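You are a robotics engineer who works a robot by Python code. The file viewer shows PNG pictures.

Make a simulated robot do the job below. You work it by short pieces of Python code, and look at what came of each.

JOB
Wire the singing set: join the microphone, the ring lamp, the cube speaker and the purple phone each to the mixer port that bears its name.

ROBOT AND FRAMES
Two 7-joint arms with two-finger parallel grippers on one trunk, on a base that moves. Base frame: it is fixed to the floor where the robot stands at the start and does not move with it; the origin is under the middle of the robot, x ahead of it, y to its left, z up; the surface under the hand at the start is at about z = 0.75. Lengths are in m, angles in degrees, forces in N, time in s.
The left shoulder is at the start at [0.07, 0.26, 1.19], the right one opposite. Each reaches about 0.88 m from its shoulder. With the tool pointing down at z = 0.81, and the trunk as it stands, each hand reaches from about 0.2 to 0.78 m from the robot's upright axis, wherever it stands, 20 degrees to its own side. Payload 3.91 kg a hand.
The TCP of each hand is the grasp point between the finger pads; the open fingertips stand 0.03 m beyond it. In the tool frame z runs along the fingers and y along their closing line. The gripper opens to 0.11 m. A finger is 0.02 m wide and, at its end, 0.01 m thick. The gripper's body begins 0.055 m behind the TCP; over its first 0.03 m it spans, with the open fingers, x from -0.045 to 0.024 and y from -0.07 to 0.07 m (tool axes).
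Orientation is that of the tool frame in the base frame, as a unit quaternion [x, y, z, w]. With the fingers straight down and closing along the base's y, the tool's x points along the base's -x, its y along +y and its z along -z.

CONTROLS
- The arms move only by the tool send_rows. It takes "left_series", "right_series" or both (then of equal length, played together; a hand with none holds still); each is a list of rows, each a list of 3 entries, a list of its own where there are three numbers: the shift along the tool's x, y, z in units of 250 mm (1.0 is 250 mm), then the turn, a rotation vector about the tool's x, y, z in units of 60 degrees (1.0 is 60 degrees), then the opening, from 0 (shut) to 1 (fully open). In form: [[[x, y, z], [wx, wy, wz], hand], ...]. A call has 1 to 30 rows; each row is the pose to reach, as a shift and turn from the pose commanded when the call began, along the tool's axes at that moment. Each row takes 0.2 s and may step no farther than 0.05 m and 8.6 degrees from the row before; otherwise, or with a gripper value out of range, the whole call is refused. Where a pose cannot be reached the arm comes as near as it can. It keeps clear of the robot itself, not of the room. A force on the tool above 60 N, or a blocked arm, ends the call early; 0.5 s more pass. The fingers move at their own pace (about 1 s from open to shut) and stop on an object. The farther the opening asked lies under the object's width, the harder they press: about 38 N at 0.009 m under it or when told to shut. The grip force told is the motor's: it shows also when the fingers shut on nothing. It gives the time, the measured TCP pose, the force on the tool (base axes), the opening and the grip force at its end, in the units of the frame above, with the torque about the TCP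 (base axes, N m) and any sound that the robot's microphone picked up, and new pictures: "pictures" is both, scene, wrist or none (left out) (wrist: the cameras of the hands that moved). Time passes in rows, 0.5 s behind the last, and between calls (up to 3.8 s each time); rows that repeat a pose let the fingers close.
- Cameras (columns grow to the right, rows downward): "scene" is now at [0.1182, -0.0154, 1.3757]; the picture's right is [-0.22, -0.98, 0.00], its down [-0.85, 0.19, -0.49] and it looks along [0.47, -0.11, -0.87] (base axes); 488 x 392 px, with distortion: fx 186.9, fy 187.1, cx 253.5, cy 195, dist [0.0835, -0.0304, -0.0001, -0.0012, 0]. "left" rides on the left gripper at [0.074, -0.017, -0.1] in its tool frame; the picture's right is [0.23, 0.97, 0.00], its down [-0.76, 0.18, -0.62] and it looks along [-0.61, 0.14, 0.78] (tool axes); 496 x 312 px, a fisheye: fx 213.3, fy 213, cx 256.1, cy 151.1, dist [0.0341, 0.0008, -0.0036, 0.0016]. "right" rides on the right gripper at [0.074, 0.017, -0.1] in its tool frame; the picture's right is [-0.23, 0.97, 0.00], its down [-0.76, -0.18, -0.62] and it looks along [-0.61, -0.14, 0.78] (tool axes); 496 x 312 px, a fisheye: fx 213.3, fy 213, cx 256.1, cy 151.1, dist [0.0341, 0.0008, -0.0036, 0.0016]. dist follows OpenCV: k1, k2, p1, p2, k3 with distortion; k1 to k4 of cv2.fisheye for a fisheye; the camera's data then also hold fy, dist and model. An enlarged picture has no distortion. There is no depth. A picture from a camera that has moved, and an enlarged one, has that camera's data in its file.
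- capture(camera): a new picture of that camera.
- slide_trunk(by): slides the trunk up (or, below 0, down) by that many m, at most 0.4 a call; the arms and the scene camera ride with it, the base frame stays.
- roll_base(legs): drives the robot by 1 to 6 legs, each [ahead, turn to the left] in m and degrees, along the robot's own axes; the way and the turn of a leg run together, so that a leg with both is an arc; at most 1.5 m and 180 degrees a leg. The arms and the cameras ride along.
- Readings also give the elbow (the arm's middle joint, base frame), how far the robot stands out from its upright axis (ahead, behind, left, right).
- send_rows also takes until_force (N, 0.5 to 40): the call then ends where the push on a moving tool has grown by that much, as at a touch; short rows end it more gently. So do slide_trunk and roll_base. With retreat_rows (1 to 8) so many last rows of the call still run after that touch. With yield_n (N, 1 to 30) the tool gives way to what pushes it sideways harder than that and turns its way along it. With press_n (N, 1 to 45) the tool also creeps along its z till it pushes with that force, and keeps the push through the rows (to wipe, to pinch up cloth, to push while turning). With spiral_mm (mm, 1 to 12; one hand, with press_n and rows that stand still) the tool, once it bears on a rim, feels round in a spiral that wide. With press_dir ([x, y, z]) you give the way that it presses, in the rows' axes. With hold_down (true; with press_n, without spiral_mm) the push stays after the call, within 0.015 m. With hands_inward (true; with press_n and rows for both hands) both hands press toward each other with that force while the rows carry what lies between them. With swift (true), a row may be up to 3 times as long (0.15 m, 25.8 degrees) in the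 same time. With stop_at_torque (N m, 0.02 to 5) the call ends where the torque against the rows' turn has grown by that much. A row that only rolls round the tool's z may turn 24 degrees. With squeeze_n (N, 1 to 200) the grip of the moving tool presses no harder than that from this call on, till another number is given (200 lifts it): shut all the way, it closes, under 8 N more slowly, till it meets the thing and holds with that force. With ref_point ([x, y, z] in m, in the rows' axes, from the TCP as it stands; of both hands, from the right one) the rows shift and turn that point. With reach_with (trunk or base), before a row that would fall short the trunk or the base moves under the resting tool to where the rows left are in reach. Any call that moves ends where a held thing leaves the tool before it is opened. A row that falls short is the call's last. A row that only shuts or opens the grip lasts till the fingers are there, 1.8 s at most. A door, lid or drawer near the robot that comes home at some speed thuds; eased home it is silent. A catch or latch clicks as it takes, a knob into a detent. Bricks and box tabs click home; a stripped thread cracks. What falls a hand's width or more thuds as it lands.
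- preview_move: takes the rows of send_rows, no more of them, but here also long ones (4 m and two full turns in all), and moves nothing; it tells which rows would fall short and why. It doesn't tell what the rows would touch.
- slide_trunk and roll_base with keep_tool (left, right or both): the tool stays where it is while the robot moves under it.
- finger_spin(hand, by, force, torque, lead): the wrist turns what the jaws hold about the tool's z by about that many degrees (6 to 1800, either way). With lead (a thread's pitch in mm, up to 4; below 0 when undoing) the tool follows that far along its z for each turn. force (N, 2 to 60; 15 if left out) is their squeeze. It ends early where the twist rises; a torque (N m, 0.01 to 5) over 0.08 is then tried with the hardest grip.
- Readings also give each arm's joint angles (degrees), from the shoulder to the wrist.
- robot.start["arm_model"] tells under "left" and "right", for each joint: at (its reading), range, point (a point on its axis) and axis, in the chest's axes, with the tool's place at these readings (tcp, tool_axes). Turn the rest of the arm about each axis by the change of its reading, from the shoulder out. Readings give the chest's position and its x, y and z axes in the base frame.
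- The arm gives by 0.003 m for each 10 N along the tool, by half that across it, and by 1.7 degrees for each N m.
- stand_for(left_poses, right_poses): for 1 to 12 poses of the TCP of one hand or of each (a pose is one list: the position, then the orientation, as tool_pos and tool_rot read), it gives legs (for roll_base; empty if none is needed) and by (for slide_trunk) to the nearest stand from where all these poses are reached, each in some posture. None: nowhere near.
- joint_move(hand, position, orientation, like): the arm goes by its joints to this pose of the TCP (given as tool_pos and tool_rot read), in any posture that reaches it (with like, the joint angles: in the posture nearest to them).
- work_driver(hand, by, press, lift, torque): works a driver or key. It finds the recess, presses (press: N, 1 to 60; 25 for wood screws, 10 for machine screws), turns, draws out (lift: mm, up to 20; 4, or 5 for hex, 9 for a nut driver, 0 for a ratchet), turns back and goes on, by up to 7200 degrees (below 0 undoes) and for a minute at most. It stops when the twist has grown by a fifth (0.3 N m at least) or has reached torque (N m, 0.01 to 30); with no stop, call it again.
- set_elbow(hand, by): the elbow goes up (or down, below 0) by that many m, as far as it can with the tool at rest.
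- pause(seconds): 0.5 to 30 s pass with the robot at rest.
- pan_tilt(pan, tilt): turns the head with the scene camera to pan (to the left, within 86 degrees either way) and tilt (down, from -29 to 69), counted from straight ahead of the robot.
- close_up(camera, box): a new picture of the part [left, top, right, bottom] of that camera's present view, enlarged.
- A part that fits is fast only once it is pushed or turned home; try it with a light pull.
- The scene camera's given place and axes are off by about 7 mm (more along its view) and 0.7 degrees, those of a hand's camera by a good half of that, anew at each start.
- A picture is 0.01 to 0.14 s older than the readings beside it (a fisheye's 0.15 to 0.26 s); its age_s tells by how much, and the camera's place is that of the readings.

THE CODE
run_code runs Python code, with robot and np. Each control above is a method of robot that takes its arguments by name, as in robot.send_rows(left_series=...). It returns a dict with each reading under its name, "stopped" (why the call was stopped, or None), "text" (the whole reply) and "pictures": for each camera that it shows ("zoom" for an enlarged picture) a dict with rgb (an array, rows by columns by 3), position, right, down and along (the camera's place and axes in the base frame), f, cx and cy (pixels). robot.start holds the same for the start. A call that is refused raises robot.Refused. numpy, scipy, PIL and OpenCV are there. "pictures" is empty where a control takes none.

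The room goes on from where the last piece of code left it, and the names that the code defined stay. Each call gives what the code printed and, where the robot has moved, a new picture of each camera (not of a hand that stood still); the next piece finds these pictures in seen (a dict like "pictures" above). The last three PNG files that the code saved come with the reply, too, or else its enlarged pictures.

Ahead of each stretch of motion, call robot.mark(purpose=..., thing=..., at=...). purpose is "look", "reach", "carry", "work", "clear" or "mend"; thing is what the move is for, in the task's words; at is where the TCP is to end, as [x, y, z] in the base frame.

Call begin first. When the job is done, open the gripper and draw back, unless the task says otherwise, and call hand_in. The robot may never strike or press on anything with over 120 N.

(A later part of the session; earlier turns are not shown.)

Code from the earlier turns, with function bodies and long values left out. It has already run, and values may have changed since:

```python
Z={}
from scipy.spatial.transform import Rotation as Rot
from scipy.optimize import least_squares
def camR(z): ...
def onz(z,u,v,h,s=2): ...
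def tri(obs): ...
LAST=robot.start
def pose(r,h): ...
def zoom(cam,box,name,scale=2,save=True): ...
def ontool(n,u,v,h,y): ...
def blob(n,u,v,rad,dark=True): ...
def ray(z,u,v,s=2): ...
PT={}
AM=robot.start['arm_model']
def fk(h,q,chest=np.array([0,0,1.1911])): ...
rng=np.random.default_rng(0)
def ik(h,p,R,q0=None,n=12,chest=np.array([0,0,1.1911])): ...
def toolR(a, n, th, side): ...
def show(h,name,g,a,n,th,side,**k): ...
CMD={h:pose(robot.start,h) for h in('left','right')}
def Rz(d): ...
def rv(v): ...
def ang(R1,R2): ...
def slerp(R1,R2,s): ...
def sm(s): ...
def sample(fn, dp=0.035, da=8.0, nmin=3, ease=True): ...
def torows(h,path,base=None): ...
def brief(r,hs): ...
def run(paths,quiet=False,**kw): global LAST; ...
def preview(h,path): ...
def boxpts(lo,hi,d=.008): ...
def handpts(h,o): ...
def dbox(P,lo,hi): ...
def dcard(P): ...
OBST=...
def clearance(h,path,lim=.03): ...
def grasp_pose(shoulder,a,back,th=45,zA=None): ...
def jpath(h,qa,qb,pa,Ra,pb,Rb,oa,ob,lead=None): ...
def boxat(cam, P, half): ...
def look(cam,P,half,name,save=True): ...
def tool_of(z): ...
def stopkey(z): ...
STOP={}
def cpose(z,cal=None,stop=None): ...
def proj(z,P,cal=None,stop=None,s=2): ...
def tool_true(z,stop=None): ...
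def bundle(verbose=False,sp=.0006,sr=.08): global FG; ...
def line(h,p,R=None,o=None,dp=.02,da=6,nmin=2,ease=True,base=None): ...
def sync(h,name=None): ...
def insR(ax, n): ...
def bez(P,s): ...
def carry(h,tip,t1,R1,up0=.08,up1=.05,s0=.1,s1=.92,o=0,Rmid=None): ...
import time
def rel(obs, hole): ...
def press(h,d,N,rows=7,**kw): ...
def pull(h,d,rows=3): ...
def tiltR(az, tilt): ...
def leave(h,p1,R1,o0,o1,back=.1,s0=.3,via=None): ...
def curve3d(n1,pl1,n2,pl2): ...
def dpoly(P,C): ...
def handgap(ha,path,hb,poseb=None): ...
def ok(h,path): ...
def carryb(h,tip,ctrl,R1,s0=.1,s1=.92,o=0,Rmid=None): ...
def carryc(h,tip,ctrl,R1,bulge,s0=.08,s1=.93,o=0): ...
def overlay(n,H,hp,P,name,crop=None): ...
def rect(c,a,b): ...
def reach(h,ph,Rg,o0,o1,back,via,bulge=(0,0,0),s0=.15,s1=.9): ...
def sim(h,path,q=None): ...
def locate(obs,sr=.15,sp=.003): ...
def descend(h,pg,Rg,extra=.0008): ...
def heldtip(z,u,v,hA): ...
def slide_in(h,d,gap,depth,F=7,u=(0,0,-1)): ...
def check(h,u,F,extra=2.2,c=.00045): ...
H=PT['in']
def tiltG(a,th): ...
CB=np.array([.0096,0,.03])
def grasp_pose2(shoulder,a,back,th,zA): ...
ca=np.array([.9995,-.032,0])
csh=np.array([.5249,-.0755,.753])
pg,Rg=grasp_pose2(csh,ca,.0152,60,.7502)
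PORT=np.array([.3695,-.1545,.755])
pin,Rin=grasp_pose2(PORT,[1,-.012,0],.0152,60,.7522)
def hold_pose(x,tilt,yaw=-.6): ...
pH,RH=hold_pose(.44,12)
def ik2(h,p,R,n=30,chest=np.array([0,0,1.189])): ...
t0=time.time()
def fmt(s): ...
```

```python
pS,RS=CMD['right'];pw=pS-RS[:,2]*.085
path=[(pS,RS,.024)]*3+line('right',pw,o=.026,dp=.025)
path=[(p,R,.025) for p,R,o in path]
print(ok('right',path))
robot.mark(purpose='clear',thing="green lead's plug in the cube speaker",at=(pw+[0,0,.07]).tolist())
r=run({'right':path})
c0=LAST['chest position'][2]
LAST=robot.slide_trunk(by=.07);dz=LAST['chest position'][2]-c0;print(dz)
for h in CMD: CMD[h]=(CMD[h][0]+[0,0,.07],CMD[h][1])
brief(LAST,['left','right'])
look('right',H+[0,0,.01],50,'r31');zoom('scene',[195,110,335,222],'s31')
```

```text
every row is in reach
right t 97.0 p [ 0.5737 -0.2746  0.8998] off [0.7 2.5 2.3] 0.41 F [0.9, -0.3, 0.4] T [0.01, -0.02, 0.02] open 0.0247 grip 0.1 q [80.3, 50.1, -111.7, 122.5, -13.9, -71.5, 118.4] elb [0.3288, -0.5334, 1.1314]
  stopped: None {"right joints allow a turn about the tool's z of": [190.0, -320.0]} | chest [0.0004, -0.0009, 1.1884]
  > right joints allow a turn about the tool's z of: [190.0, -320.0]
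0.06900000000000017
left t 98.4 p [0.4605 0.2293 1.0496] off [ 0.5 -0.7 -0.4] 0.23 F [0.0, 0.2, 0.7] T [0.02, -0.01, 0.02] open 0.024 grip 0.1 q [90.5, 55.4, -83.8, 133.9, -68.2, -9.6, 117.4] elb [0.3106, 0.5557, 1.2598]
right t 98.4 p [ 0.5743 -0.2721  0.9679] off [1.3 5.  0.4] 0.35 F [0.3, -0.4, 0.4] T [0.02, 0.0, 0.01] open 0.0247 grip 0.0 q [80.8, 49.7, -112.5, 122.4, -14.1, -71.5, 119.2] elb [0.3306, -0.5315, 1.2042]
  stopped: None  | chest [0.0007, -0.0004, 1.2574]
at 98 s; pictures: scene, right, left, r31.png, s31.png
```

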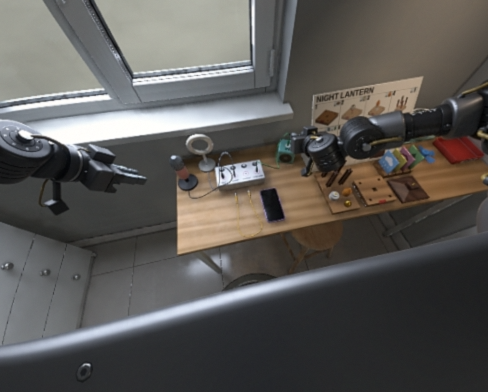

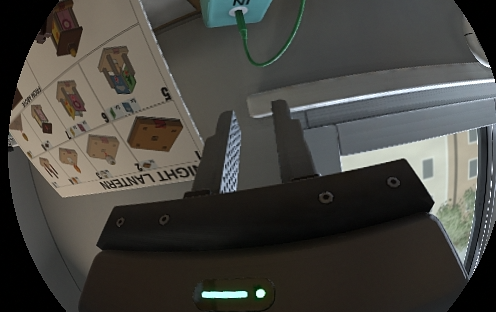

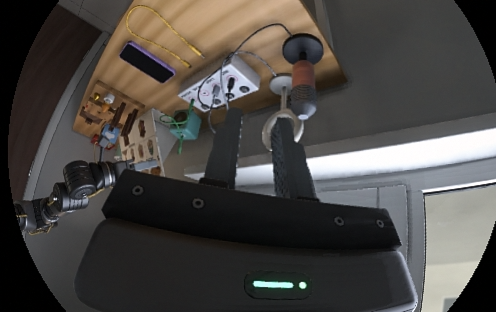

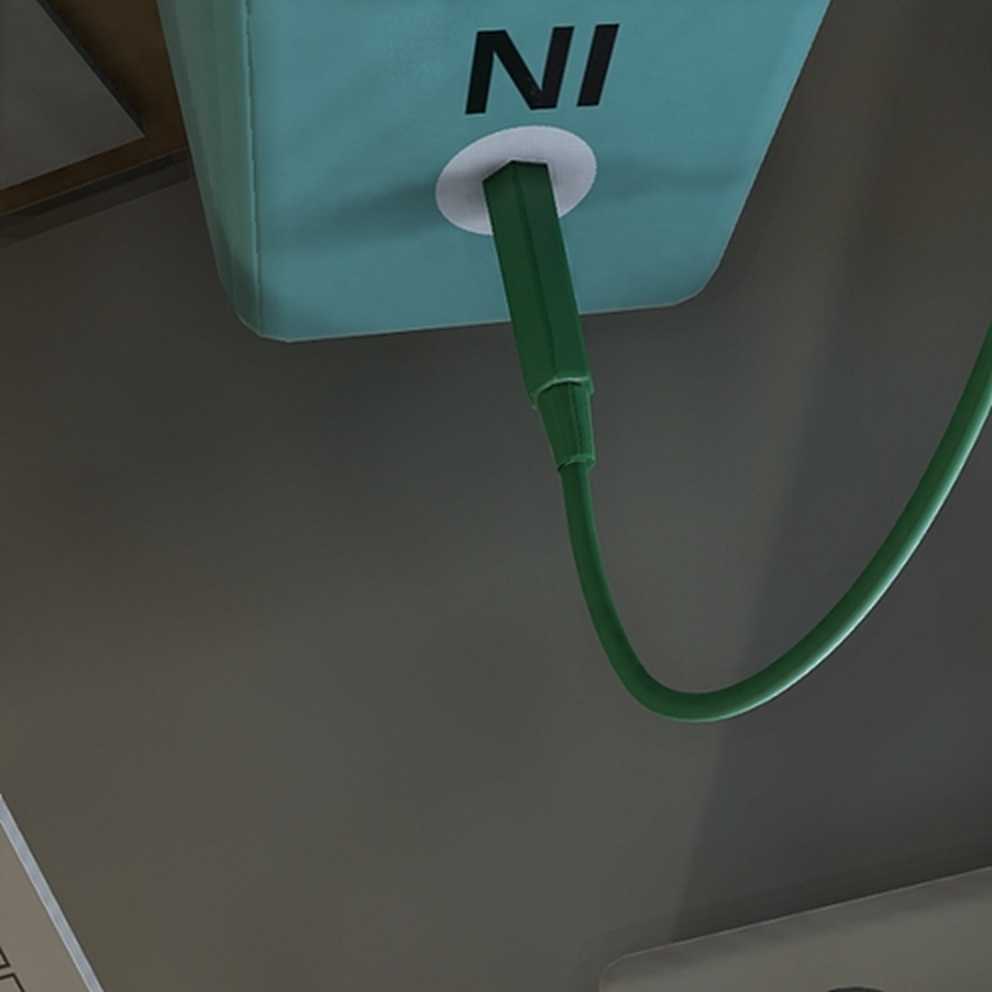

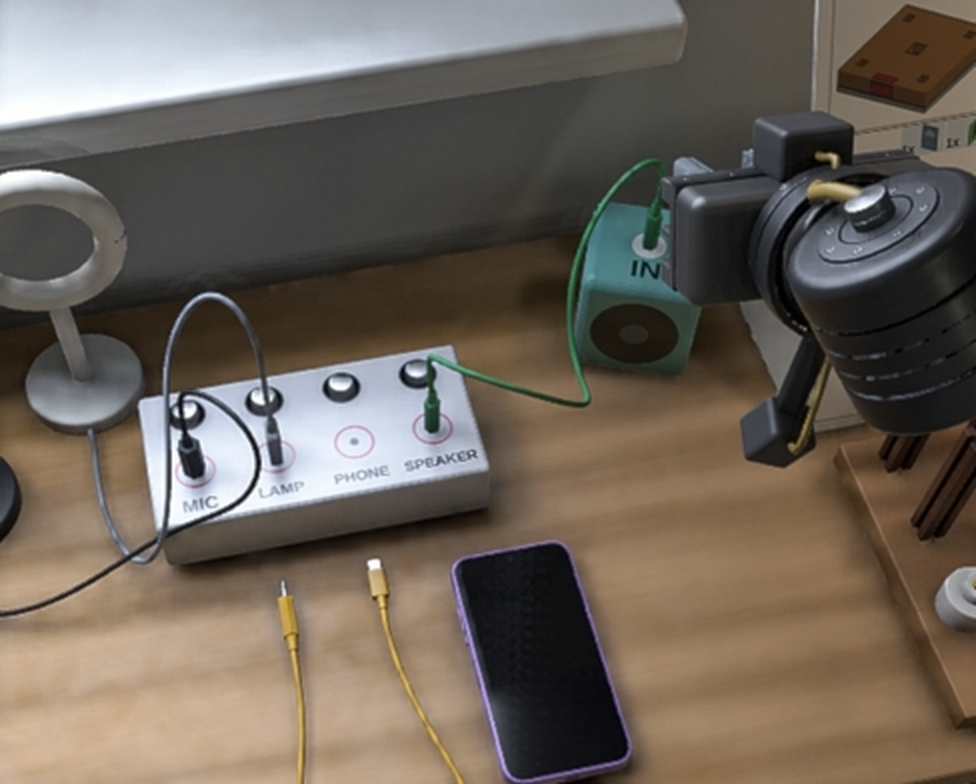

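```python
CHEST=np.array([0,0,1.2574])
fk.__defaults__=(CHEST,)
CMD['right']=(np.array([.5735,-.2745,.9675]),CMD['right'][1])
csh=np.array([.5243,-.0753,.753]);pg,Rg=grasp_pose2(csh,ca,.0152,60,.7502);ph=pg+[-.008,0,.028]
p,R=CMD['right']
def fr(s): return bez([p,np.array([.49,-.18,.95]),ph+[-.015,0,.06],ph],s),slerp(R,Rg,sm(s*1.1)),.025
path=sample(fr,dp=.028,da=7)
print(len(path),ok('right',path+[(pg,Rg,.026)]));clearance('right',path,.04)
print('whole',ok('right',path+[(pg,Rg,0),(pg+[-.03,0,.02],Rg,0),(pin+[-.015,.03,.02],Rin,0),(pin-[.015,0,0],Rin,0),(pin+[.006,0,0],Rin,0),(pin-[.02,0,-.05],Rin,0)]))
for x in sim('right',path)[::3]: print(np.round(x[0]),x[1],round(x[2],4))
```

```text
12 every row is in reach
clearance {('fing', 'table'): (0.0282, 11), ('fing', 'phone'): (0.0282, 11), ('fing', 'mixer'): (0.0375, 11), ('body', 'miccable'): (0.0333, 11)}
whole every row is in reach
[  81.   49. -115.  123.  -10.  -73.  117.] [ 0.335  -0.5262  1.2025] 0.0
[ 39.  41. -64. 127. -17. -85.  89.] [ 0.2704 -0.4878  1.0293] 0.0
[ 25.  25. -52. 123.  -7. -94.  64.] [ 0.2362 -0.3949  0.944 ] 0.0
[ 20.  13. -49. 110.  -4. -95.  55.] [ 0.2176 -0.3202  0.913 ] 0.0
at 98 s; pictures: scene
```

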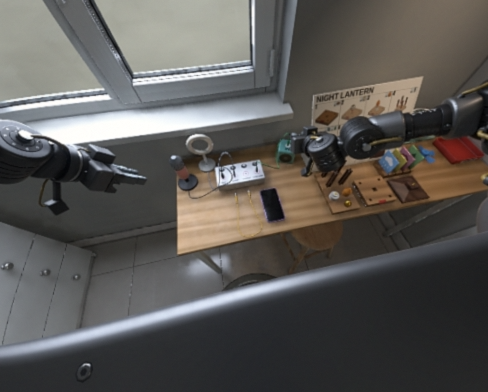

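```python
robot.mark(purpose='reach',thing="yellow lead's USB-C plug (for the purple phone)",at=pg.tolist())
r=run({'right':path})
look('right',[.51,-.075,.753],40,'r32');look('right',[.505,-.02,.754],36,'r32b');look('right',[.50,-.15,.758],36,'r32c')
```

```text
right t 101.4 p [ 0.4949 -0.0737  0.8123] off [0.5 0.9 3.3] 0.23 F [0.1, -0.3, -0.3] T [0.0, 0.03, 0.0] open 0.0247 grip 0.1 q [20.0, 11.0, -45.9, 104.4, -18.8, -90.1, 67.3] elb [0.2191, -0.3086, 0.909]
  stopped: None {"right joints allow a turn about the tool's z of": [180.0, -290.0]} | chest [-0.0002, -0.0007, 1.2571]
  > right joints allow a turn about the tool's z of: [180.0, -290.0]
at 101 s; pictures: scene, right, r32.png, r32b.png, r32c.png
```

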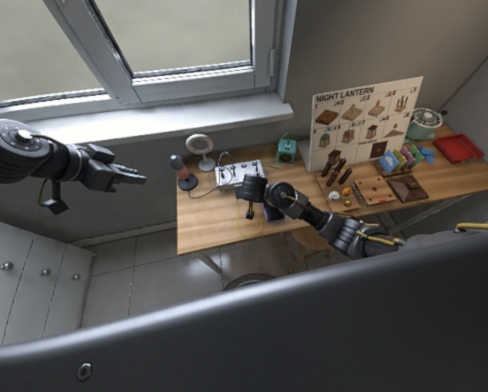

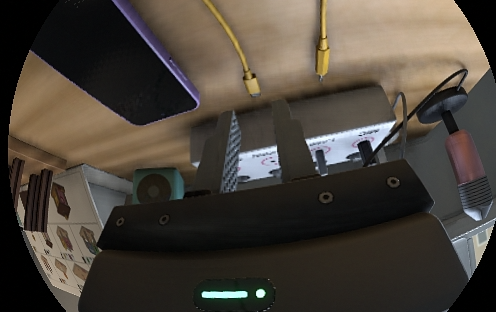

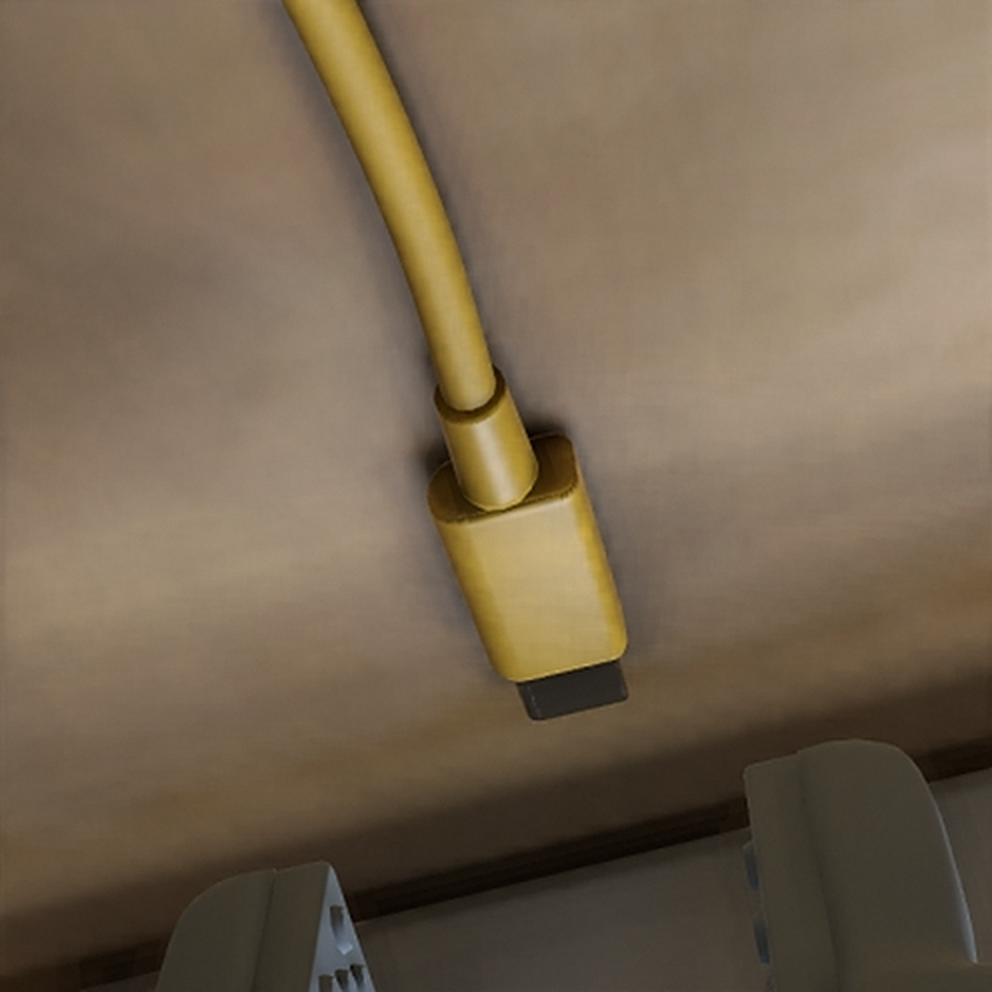

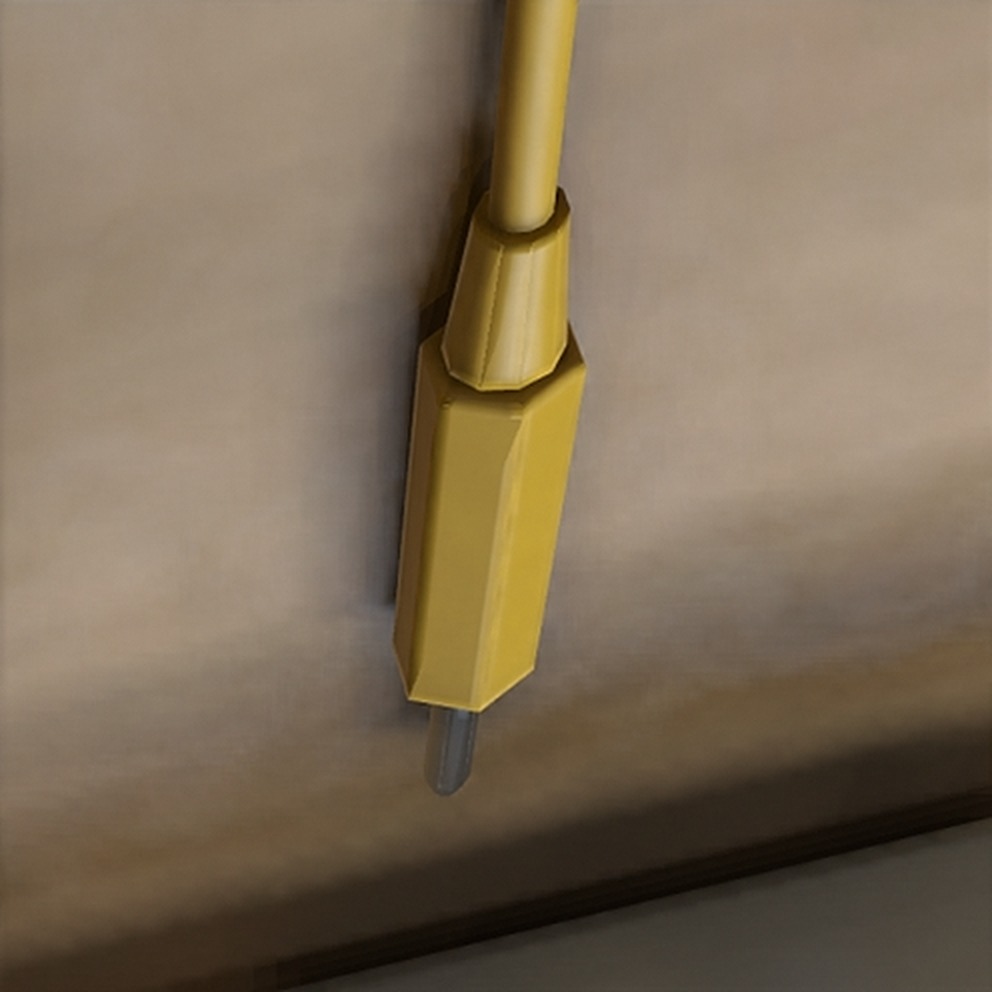

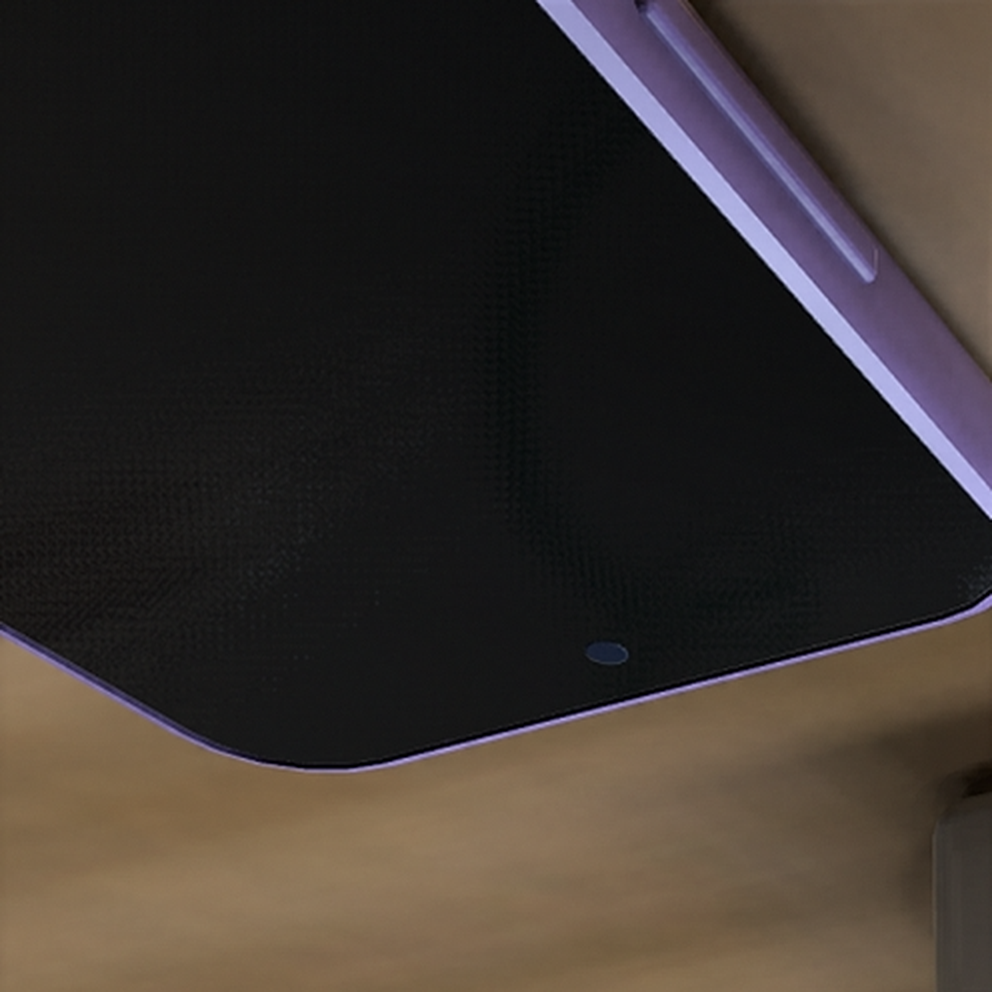

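```python
locate([('r32',469,391,PT['yc_back']),('r32b',525,208,PT['yj_back']),('r32b',444,789,PT['yj_tip']),('r32c',607,653,PT['ph_cam'])])
z=Z['r32'];print(tool_true(z)[0],CMD['right'][0])
print(tri([('r32',568,671),('r9_y',623,404)]),tri([('r32',517,511),('r9_y',660,557)]),tri([('r32',579,709),('r9_y',603,352)]))
print(onz(z,568,671,.7555),onz(z,517,511,.7555),onz(z,579,709,.7537),onz(z,469,391,.7524))
```

```text
stop offset mm [-0.33 -0.79  0.74] [ 0.16  0.12 -0.22] res mm [ 0.33  0.53 -0.07  0.67  0.28 -0.74 -0.53 -0.5 ]
[ 0.4953 -0.0752  0.8131] [ 0.4944 -0.0746  0.809 ]
(array([ 0.5241, -0.0751,  0.7546]), [np.float64(0.1), np.float64(0.1)]) (array([ 0.5058, -0.0742,  0.7551]), [np.float64(0.1), np.float64(0.1)]) (array([ 0.5318, -0.0758,  0.7524]), [np.float64(0.1), np.float64(0.1)])
[ 0.5228 -0.0748  0.7555] [ 0.5052 -0.0741  0.7555] [ 0.5299 -0.0755  0.7537] [ 0.497  -0.0747  0.7524]
at 101 s; pictures: none, as the robot has not moved
```

```python
CMD['right']=tool_true(z)
ca=np.array([1,-.04,0]);pg,Rg=grasp_pose2([.5238,-.075,0],ca,.0155,60,.7499)
r=descend('right',pg,Rg,extra=.0018)
look('right',[.512,-.075,.753],36,'r33');look('right',[.505,-.02,.754],36,'r33b');look('right',[.50,-.15,.758],36,'r33c')
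```

```text
right t 104.1 p [ 0.4998 -0.0724  0.7819] off [0. 0. 0.] 0.0 F [-0.1, 0.1, 1.1] T [-0.03, 0.02, -0.01] open 0.0247 grip 0.3 q [22.4, 13.1, -51.8, 98.9, -16.4, -84.5, 71.2] elb [0.2333, -0.3222, 0.9187]
  stopped: stopped in row 10 (right hand): the force on the tool changed by as much as was asked; the commanded pose now lies on the row's line, as far along as the tool got {"right joints allow a turn about the tool's z of": [200.0, -360.0], 'stopped in row 10 (right hand)': "the force on the tool changed by as much as was asked; the commanded pose now lies on the row's line, as far along as the tool got"} | chest [-0.0003, -0.0009, 1.2571]
  > right joints allow a turn about the tool's z of: [200.0, -360.0]
at 104 s; pictures: scene, right, r33.png, r33b.png, r33c.png
```

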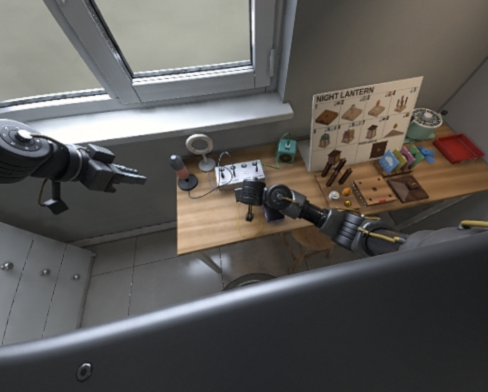

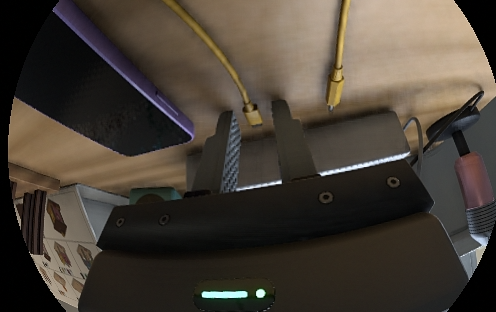

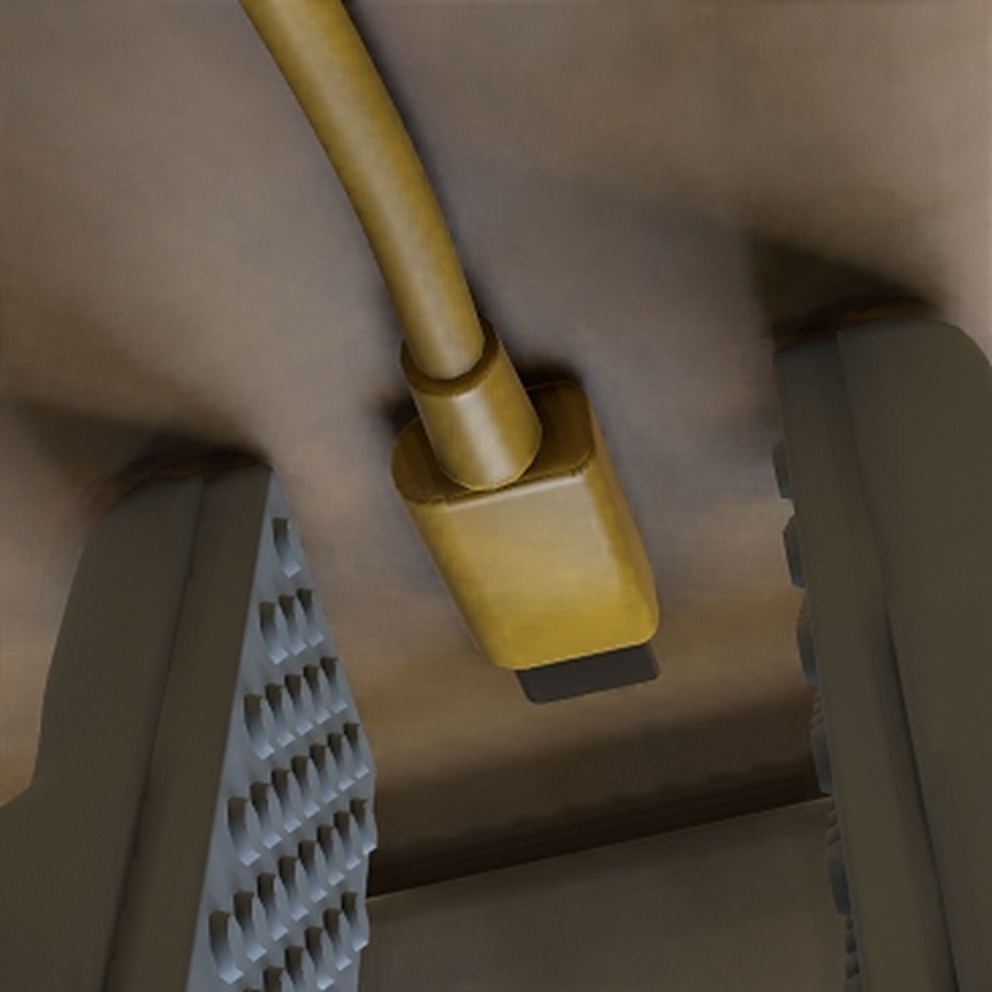

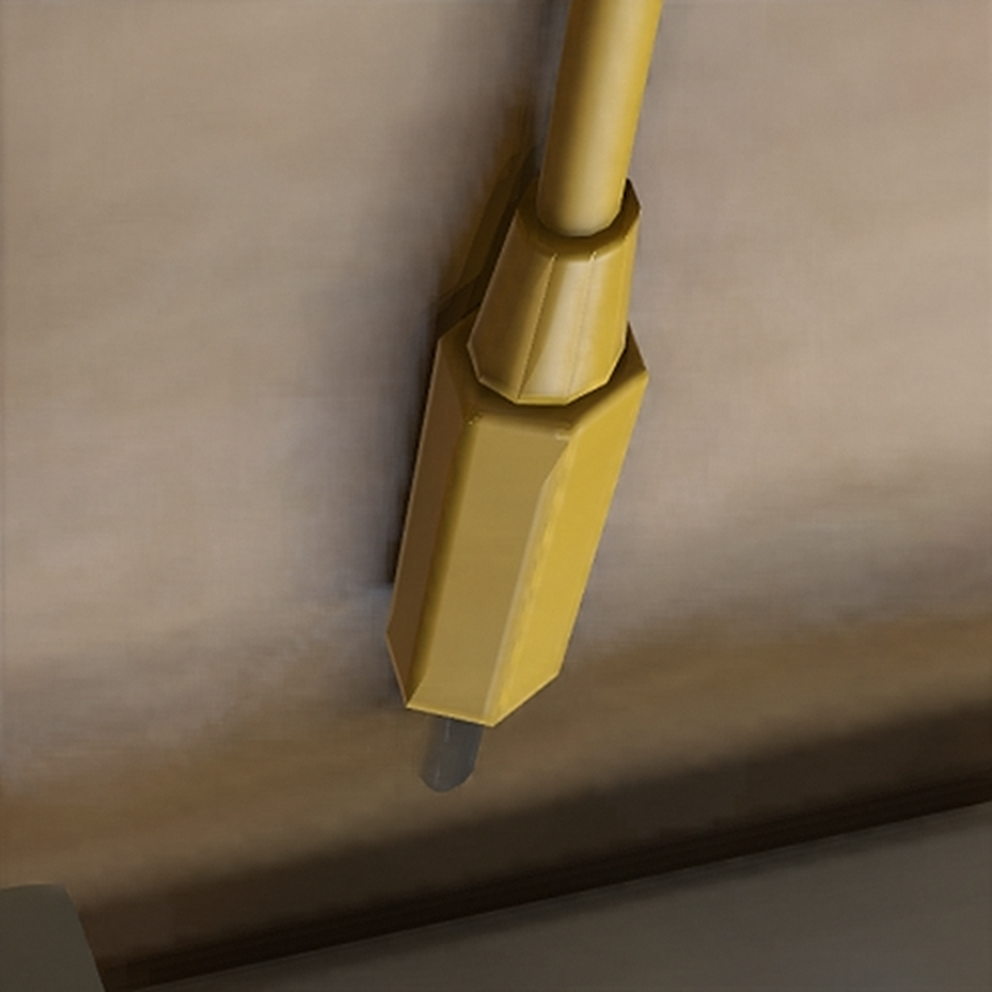

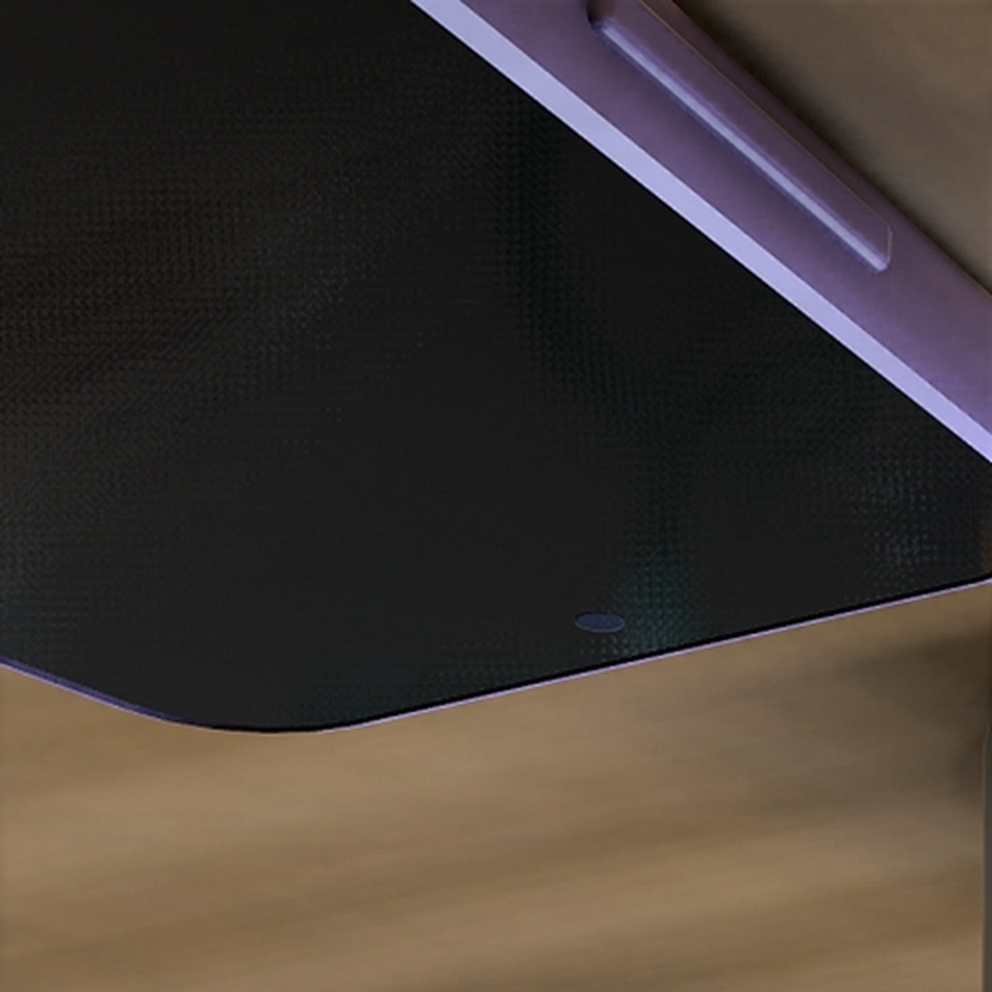

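```python
p,R=CMD['right'];r=run({'right':[(p+[0,0,.0002],R,0)]})
look('right',[.512,-.075,.753],36,'r34');look('left',[.515,-.075,.755],20,'l34')
```

```text
right t 104.8 p [ 0.4999 -0.0723  0.7818] off [-1.7  1.8  0.9] 0.29 F [-0.4, 0.2, 0.6] T [-0.01, 0.0, 0.01] open 0.0091 grip 38.2 q [22.4, 13.1, -51.9, 98.9, -16.4, -84.5, 71.3] elb [0.2333, -0.3222, 0.9187]
  stopped: None {"right joints allow a turn about the tool's z of": [200.0, -360.0]} | chest [-0.0002, -0.0008, 1.2571]
  > right joints allow a turn about the tool's z of: [200.0, -360.0]
at 105 s; pictures: scene, right, r34.png, l34.png
```

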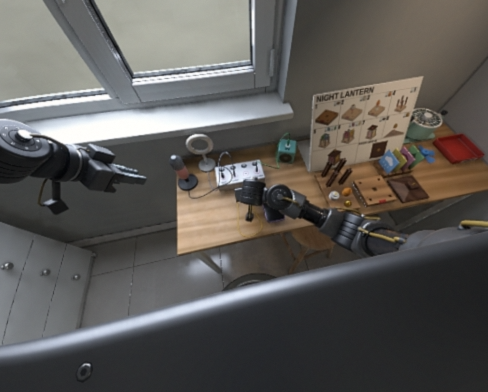

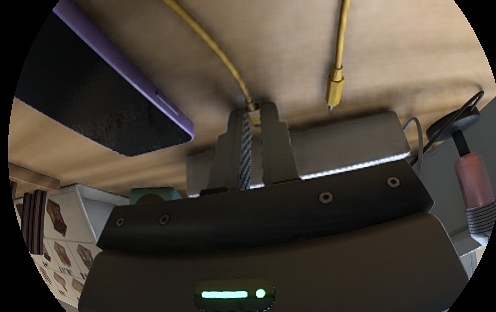

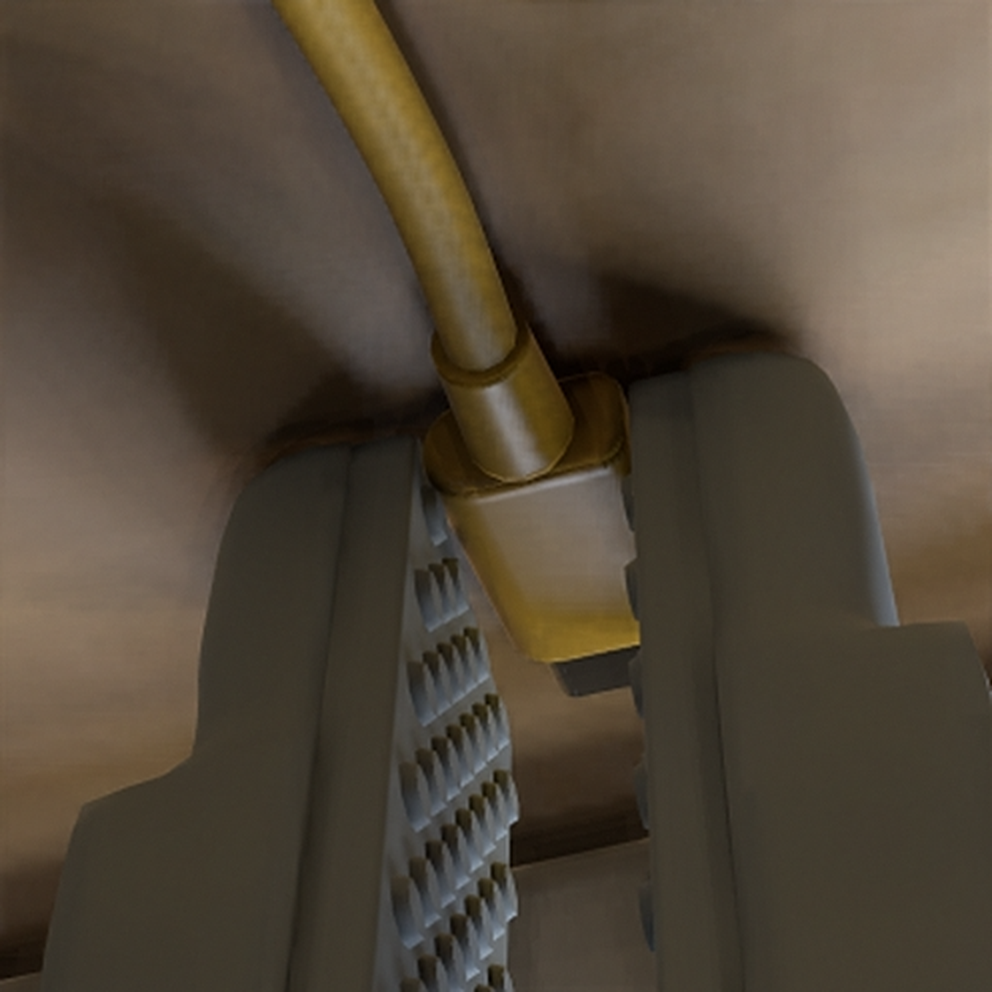

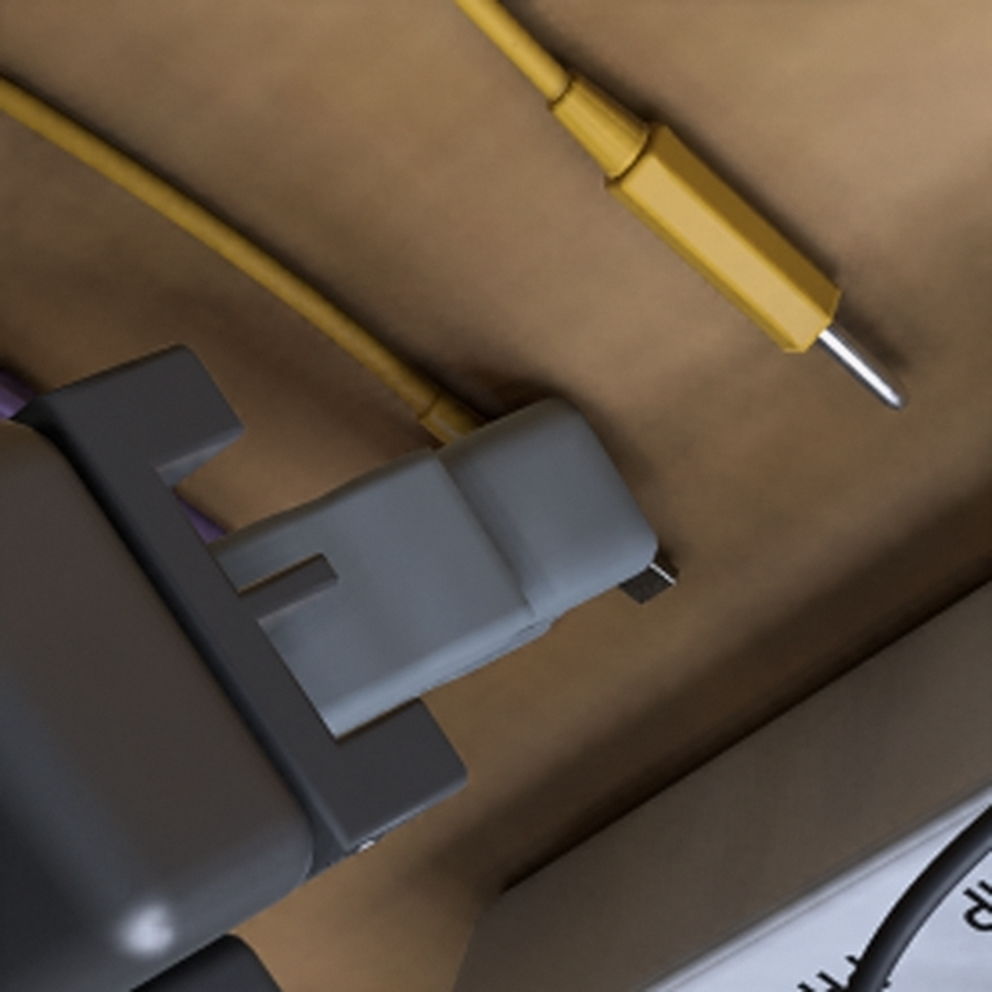

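```python
locate([('r33',449,352,PT['yc_back']),('r33b',581,209,PT['yj_back']),('r33b',444,782,PT['yj_tip']),('r33c',600,622,PT['ph_cam'])],sr=.25)
STOP[stopkey(Z['r34'])]=STOP[stopkey(Z['r33'])].copy()
z=Z['r34'];p0,R0=tool_true(z);A=p0+R0@CB;print(p0,A,CMD['right'][0],np.degrees(np.arcsin(-R0[2,2])))
z3=Z['r33'];p3,R3=tool_true(z3);A3=p3+R3@CB
for nm,u,v,hh in(('relief end',449,352,.003),('back top',503,484,.006),('front top',580,657,.006),('tip top',594,692,.0042),('back bottom',495,401,0)):
    print(nm,np.round((onz(z3,u,v,A3[2]+hh)-A3)*1000,1))
for nm,u,v,hh in(('relief end',481,345,.003),('back top',535,477,.006),('back bottom',527,394,0)):
    print(nm,np.round((onz(z,u,v,A[2]+hh)-A)*1000,1))
```

```text
stop offset mm [ 0.5  -1.02 -0.6 ] [ 0.02  0.22 -0.04] res mm [ 0.16  0.52 -0.12  0.26  0.18 -0.56 -0.2  -0.21]
[ 0.5007 -0.0732  0.7805] [ 0.5072 -0.0733  0.7497] [ 0.5016 -0.0741  0.7809] 60.32859072712551
relief end [-10.5  -1.    3. ]
back top [-3.3 -0.7  6. ]
front top [14.8 -1.2  6. ]
tip top [22.2 -1.9  4.2]
back bottom [-1.6 -0.8  0. ]
relief end [-10.5   0.4   3. ]
back top [-3.3  0.8  6. ]
back bottom [-1.6  0.7  0. ]
at 105 s; pictures: none, as the robot has not moved
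```

```python
tw=A+np.array([.0233,0,.0028]);tip=R0.T@(tw-p0);ax=R0.T@np.array([1,-.02,0]);print(tip,ax)
CMD['right']=(p0,R0);PORT=np.array([.3691,-.1543,.755]);Rin=Rz(.5)@R0
t1=PORT+[-.009,0,.0015]
def fc(s):
    t=bez([tw,tw+[-.01,0,.03],np.array([.42,-.085,.78]),np.array([.345,-.10,.78]),np.array([.348,-.155,.775]),t1],s);R=slerp(R0,Rin,s);return t-R@tip,R,0
path=sample(fc,dp=.018,da=7)
for p,R,o in path: print(p+R@tip,round(OBST['phone']((p+R@tip)[None])[0],4))
clearance('right',[(p,R,.01) for p,R,o in path],.03);print(ok('right',path+[(path[-1][0]+[.025,0,0],Rin,0)]))
```

```text
[-0.012   0.0009  0.0391] [-0.8689  0.0183  0.4951]
[ 0.527  -0.0735  0.7581] 0.0454
[ 0.5159 -0.0746  0.7653] 0.044
[ 0.5002 -0.0766  0.7704] 0.0432
[ 0.484  -0.079   0.7735] 0.042
[ 0.4677 -0.0819  0.7756] 0.0401
[ 0.4514 -0.0854  0.7769] 0.0377
[ 0.4352 -0.0895  0.7777] 0.0347
[ 0.4192 -0.0943  0.7781] 0.0311
[ 0.4036 -0.1002  0.778 ] 0.0268
[ 0.3885 -0.1073  0.7775] 0.0222
[ 0.3745 -0.1163  0.7762] 0.0183
[ 0.3627 -0.1277  0.7739] 0.0179
[ 0.3555 -0.1419  0.7692] 0.0191
[ 0.3568 -0.1525  0.7619] 0.0147
[ 0.3601 -0.1543  0.7565] 0.0109
clearance {('fing', 'table'): (0.0036, 14), ('fing', 'phone'): (0.0172, 8), ('body', 'miccable'): (0.018, 0)}
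every row is in reach
at 105 s; pictures: scene
```

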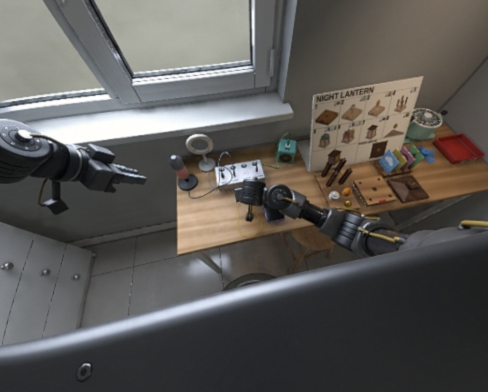

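```python
robot.mark(purpose='carry',thing="USB-C plug to the purple phone's port",at=(PORT+[.007,0,0]-Rin@tip).tolist())
r=run({'right':path})
look('right',PORT+[-.008,0,0],40,'r35');look('right',PORT+[.0,0,0],90,'r35b');look('left',PORT,20,'l35')
```

```text
right t 108.3 p [ 0.3303 -0.1526  0.7837] off [ 0.   1.8 -0.8] 0.7 F [-0.3, 0.3, -0.4] T [-0.01, 0.02, -0.02] open 0.0091 grip 38.2 q [19.8, 34.6, -73.6, 127.0, -25.0, -92.5, 103.3] elb [0.1894, -0.4488, 0.9486]
  stopped: None {"right joints allow a turn about the tool's z of": [70.0, -280.0]} | chest [-0.0001, -0.0008, 1.2571]
  > right joints allow a turn about the tool's z of: [70.0, -280.0]
at 108 s; pictures: scene, right, r35.png, r35b.png, l35.png
```

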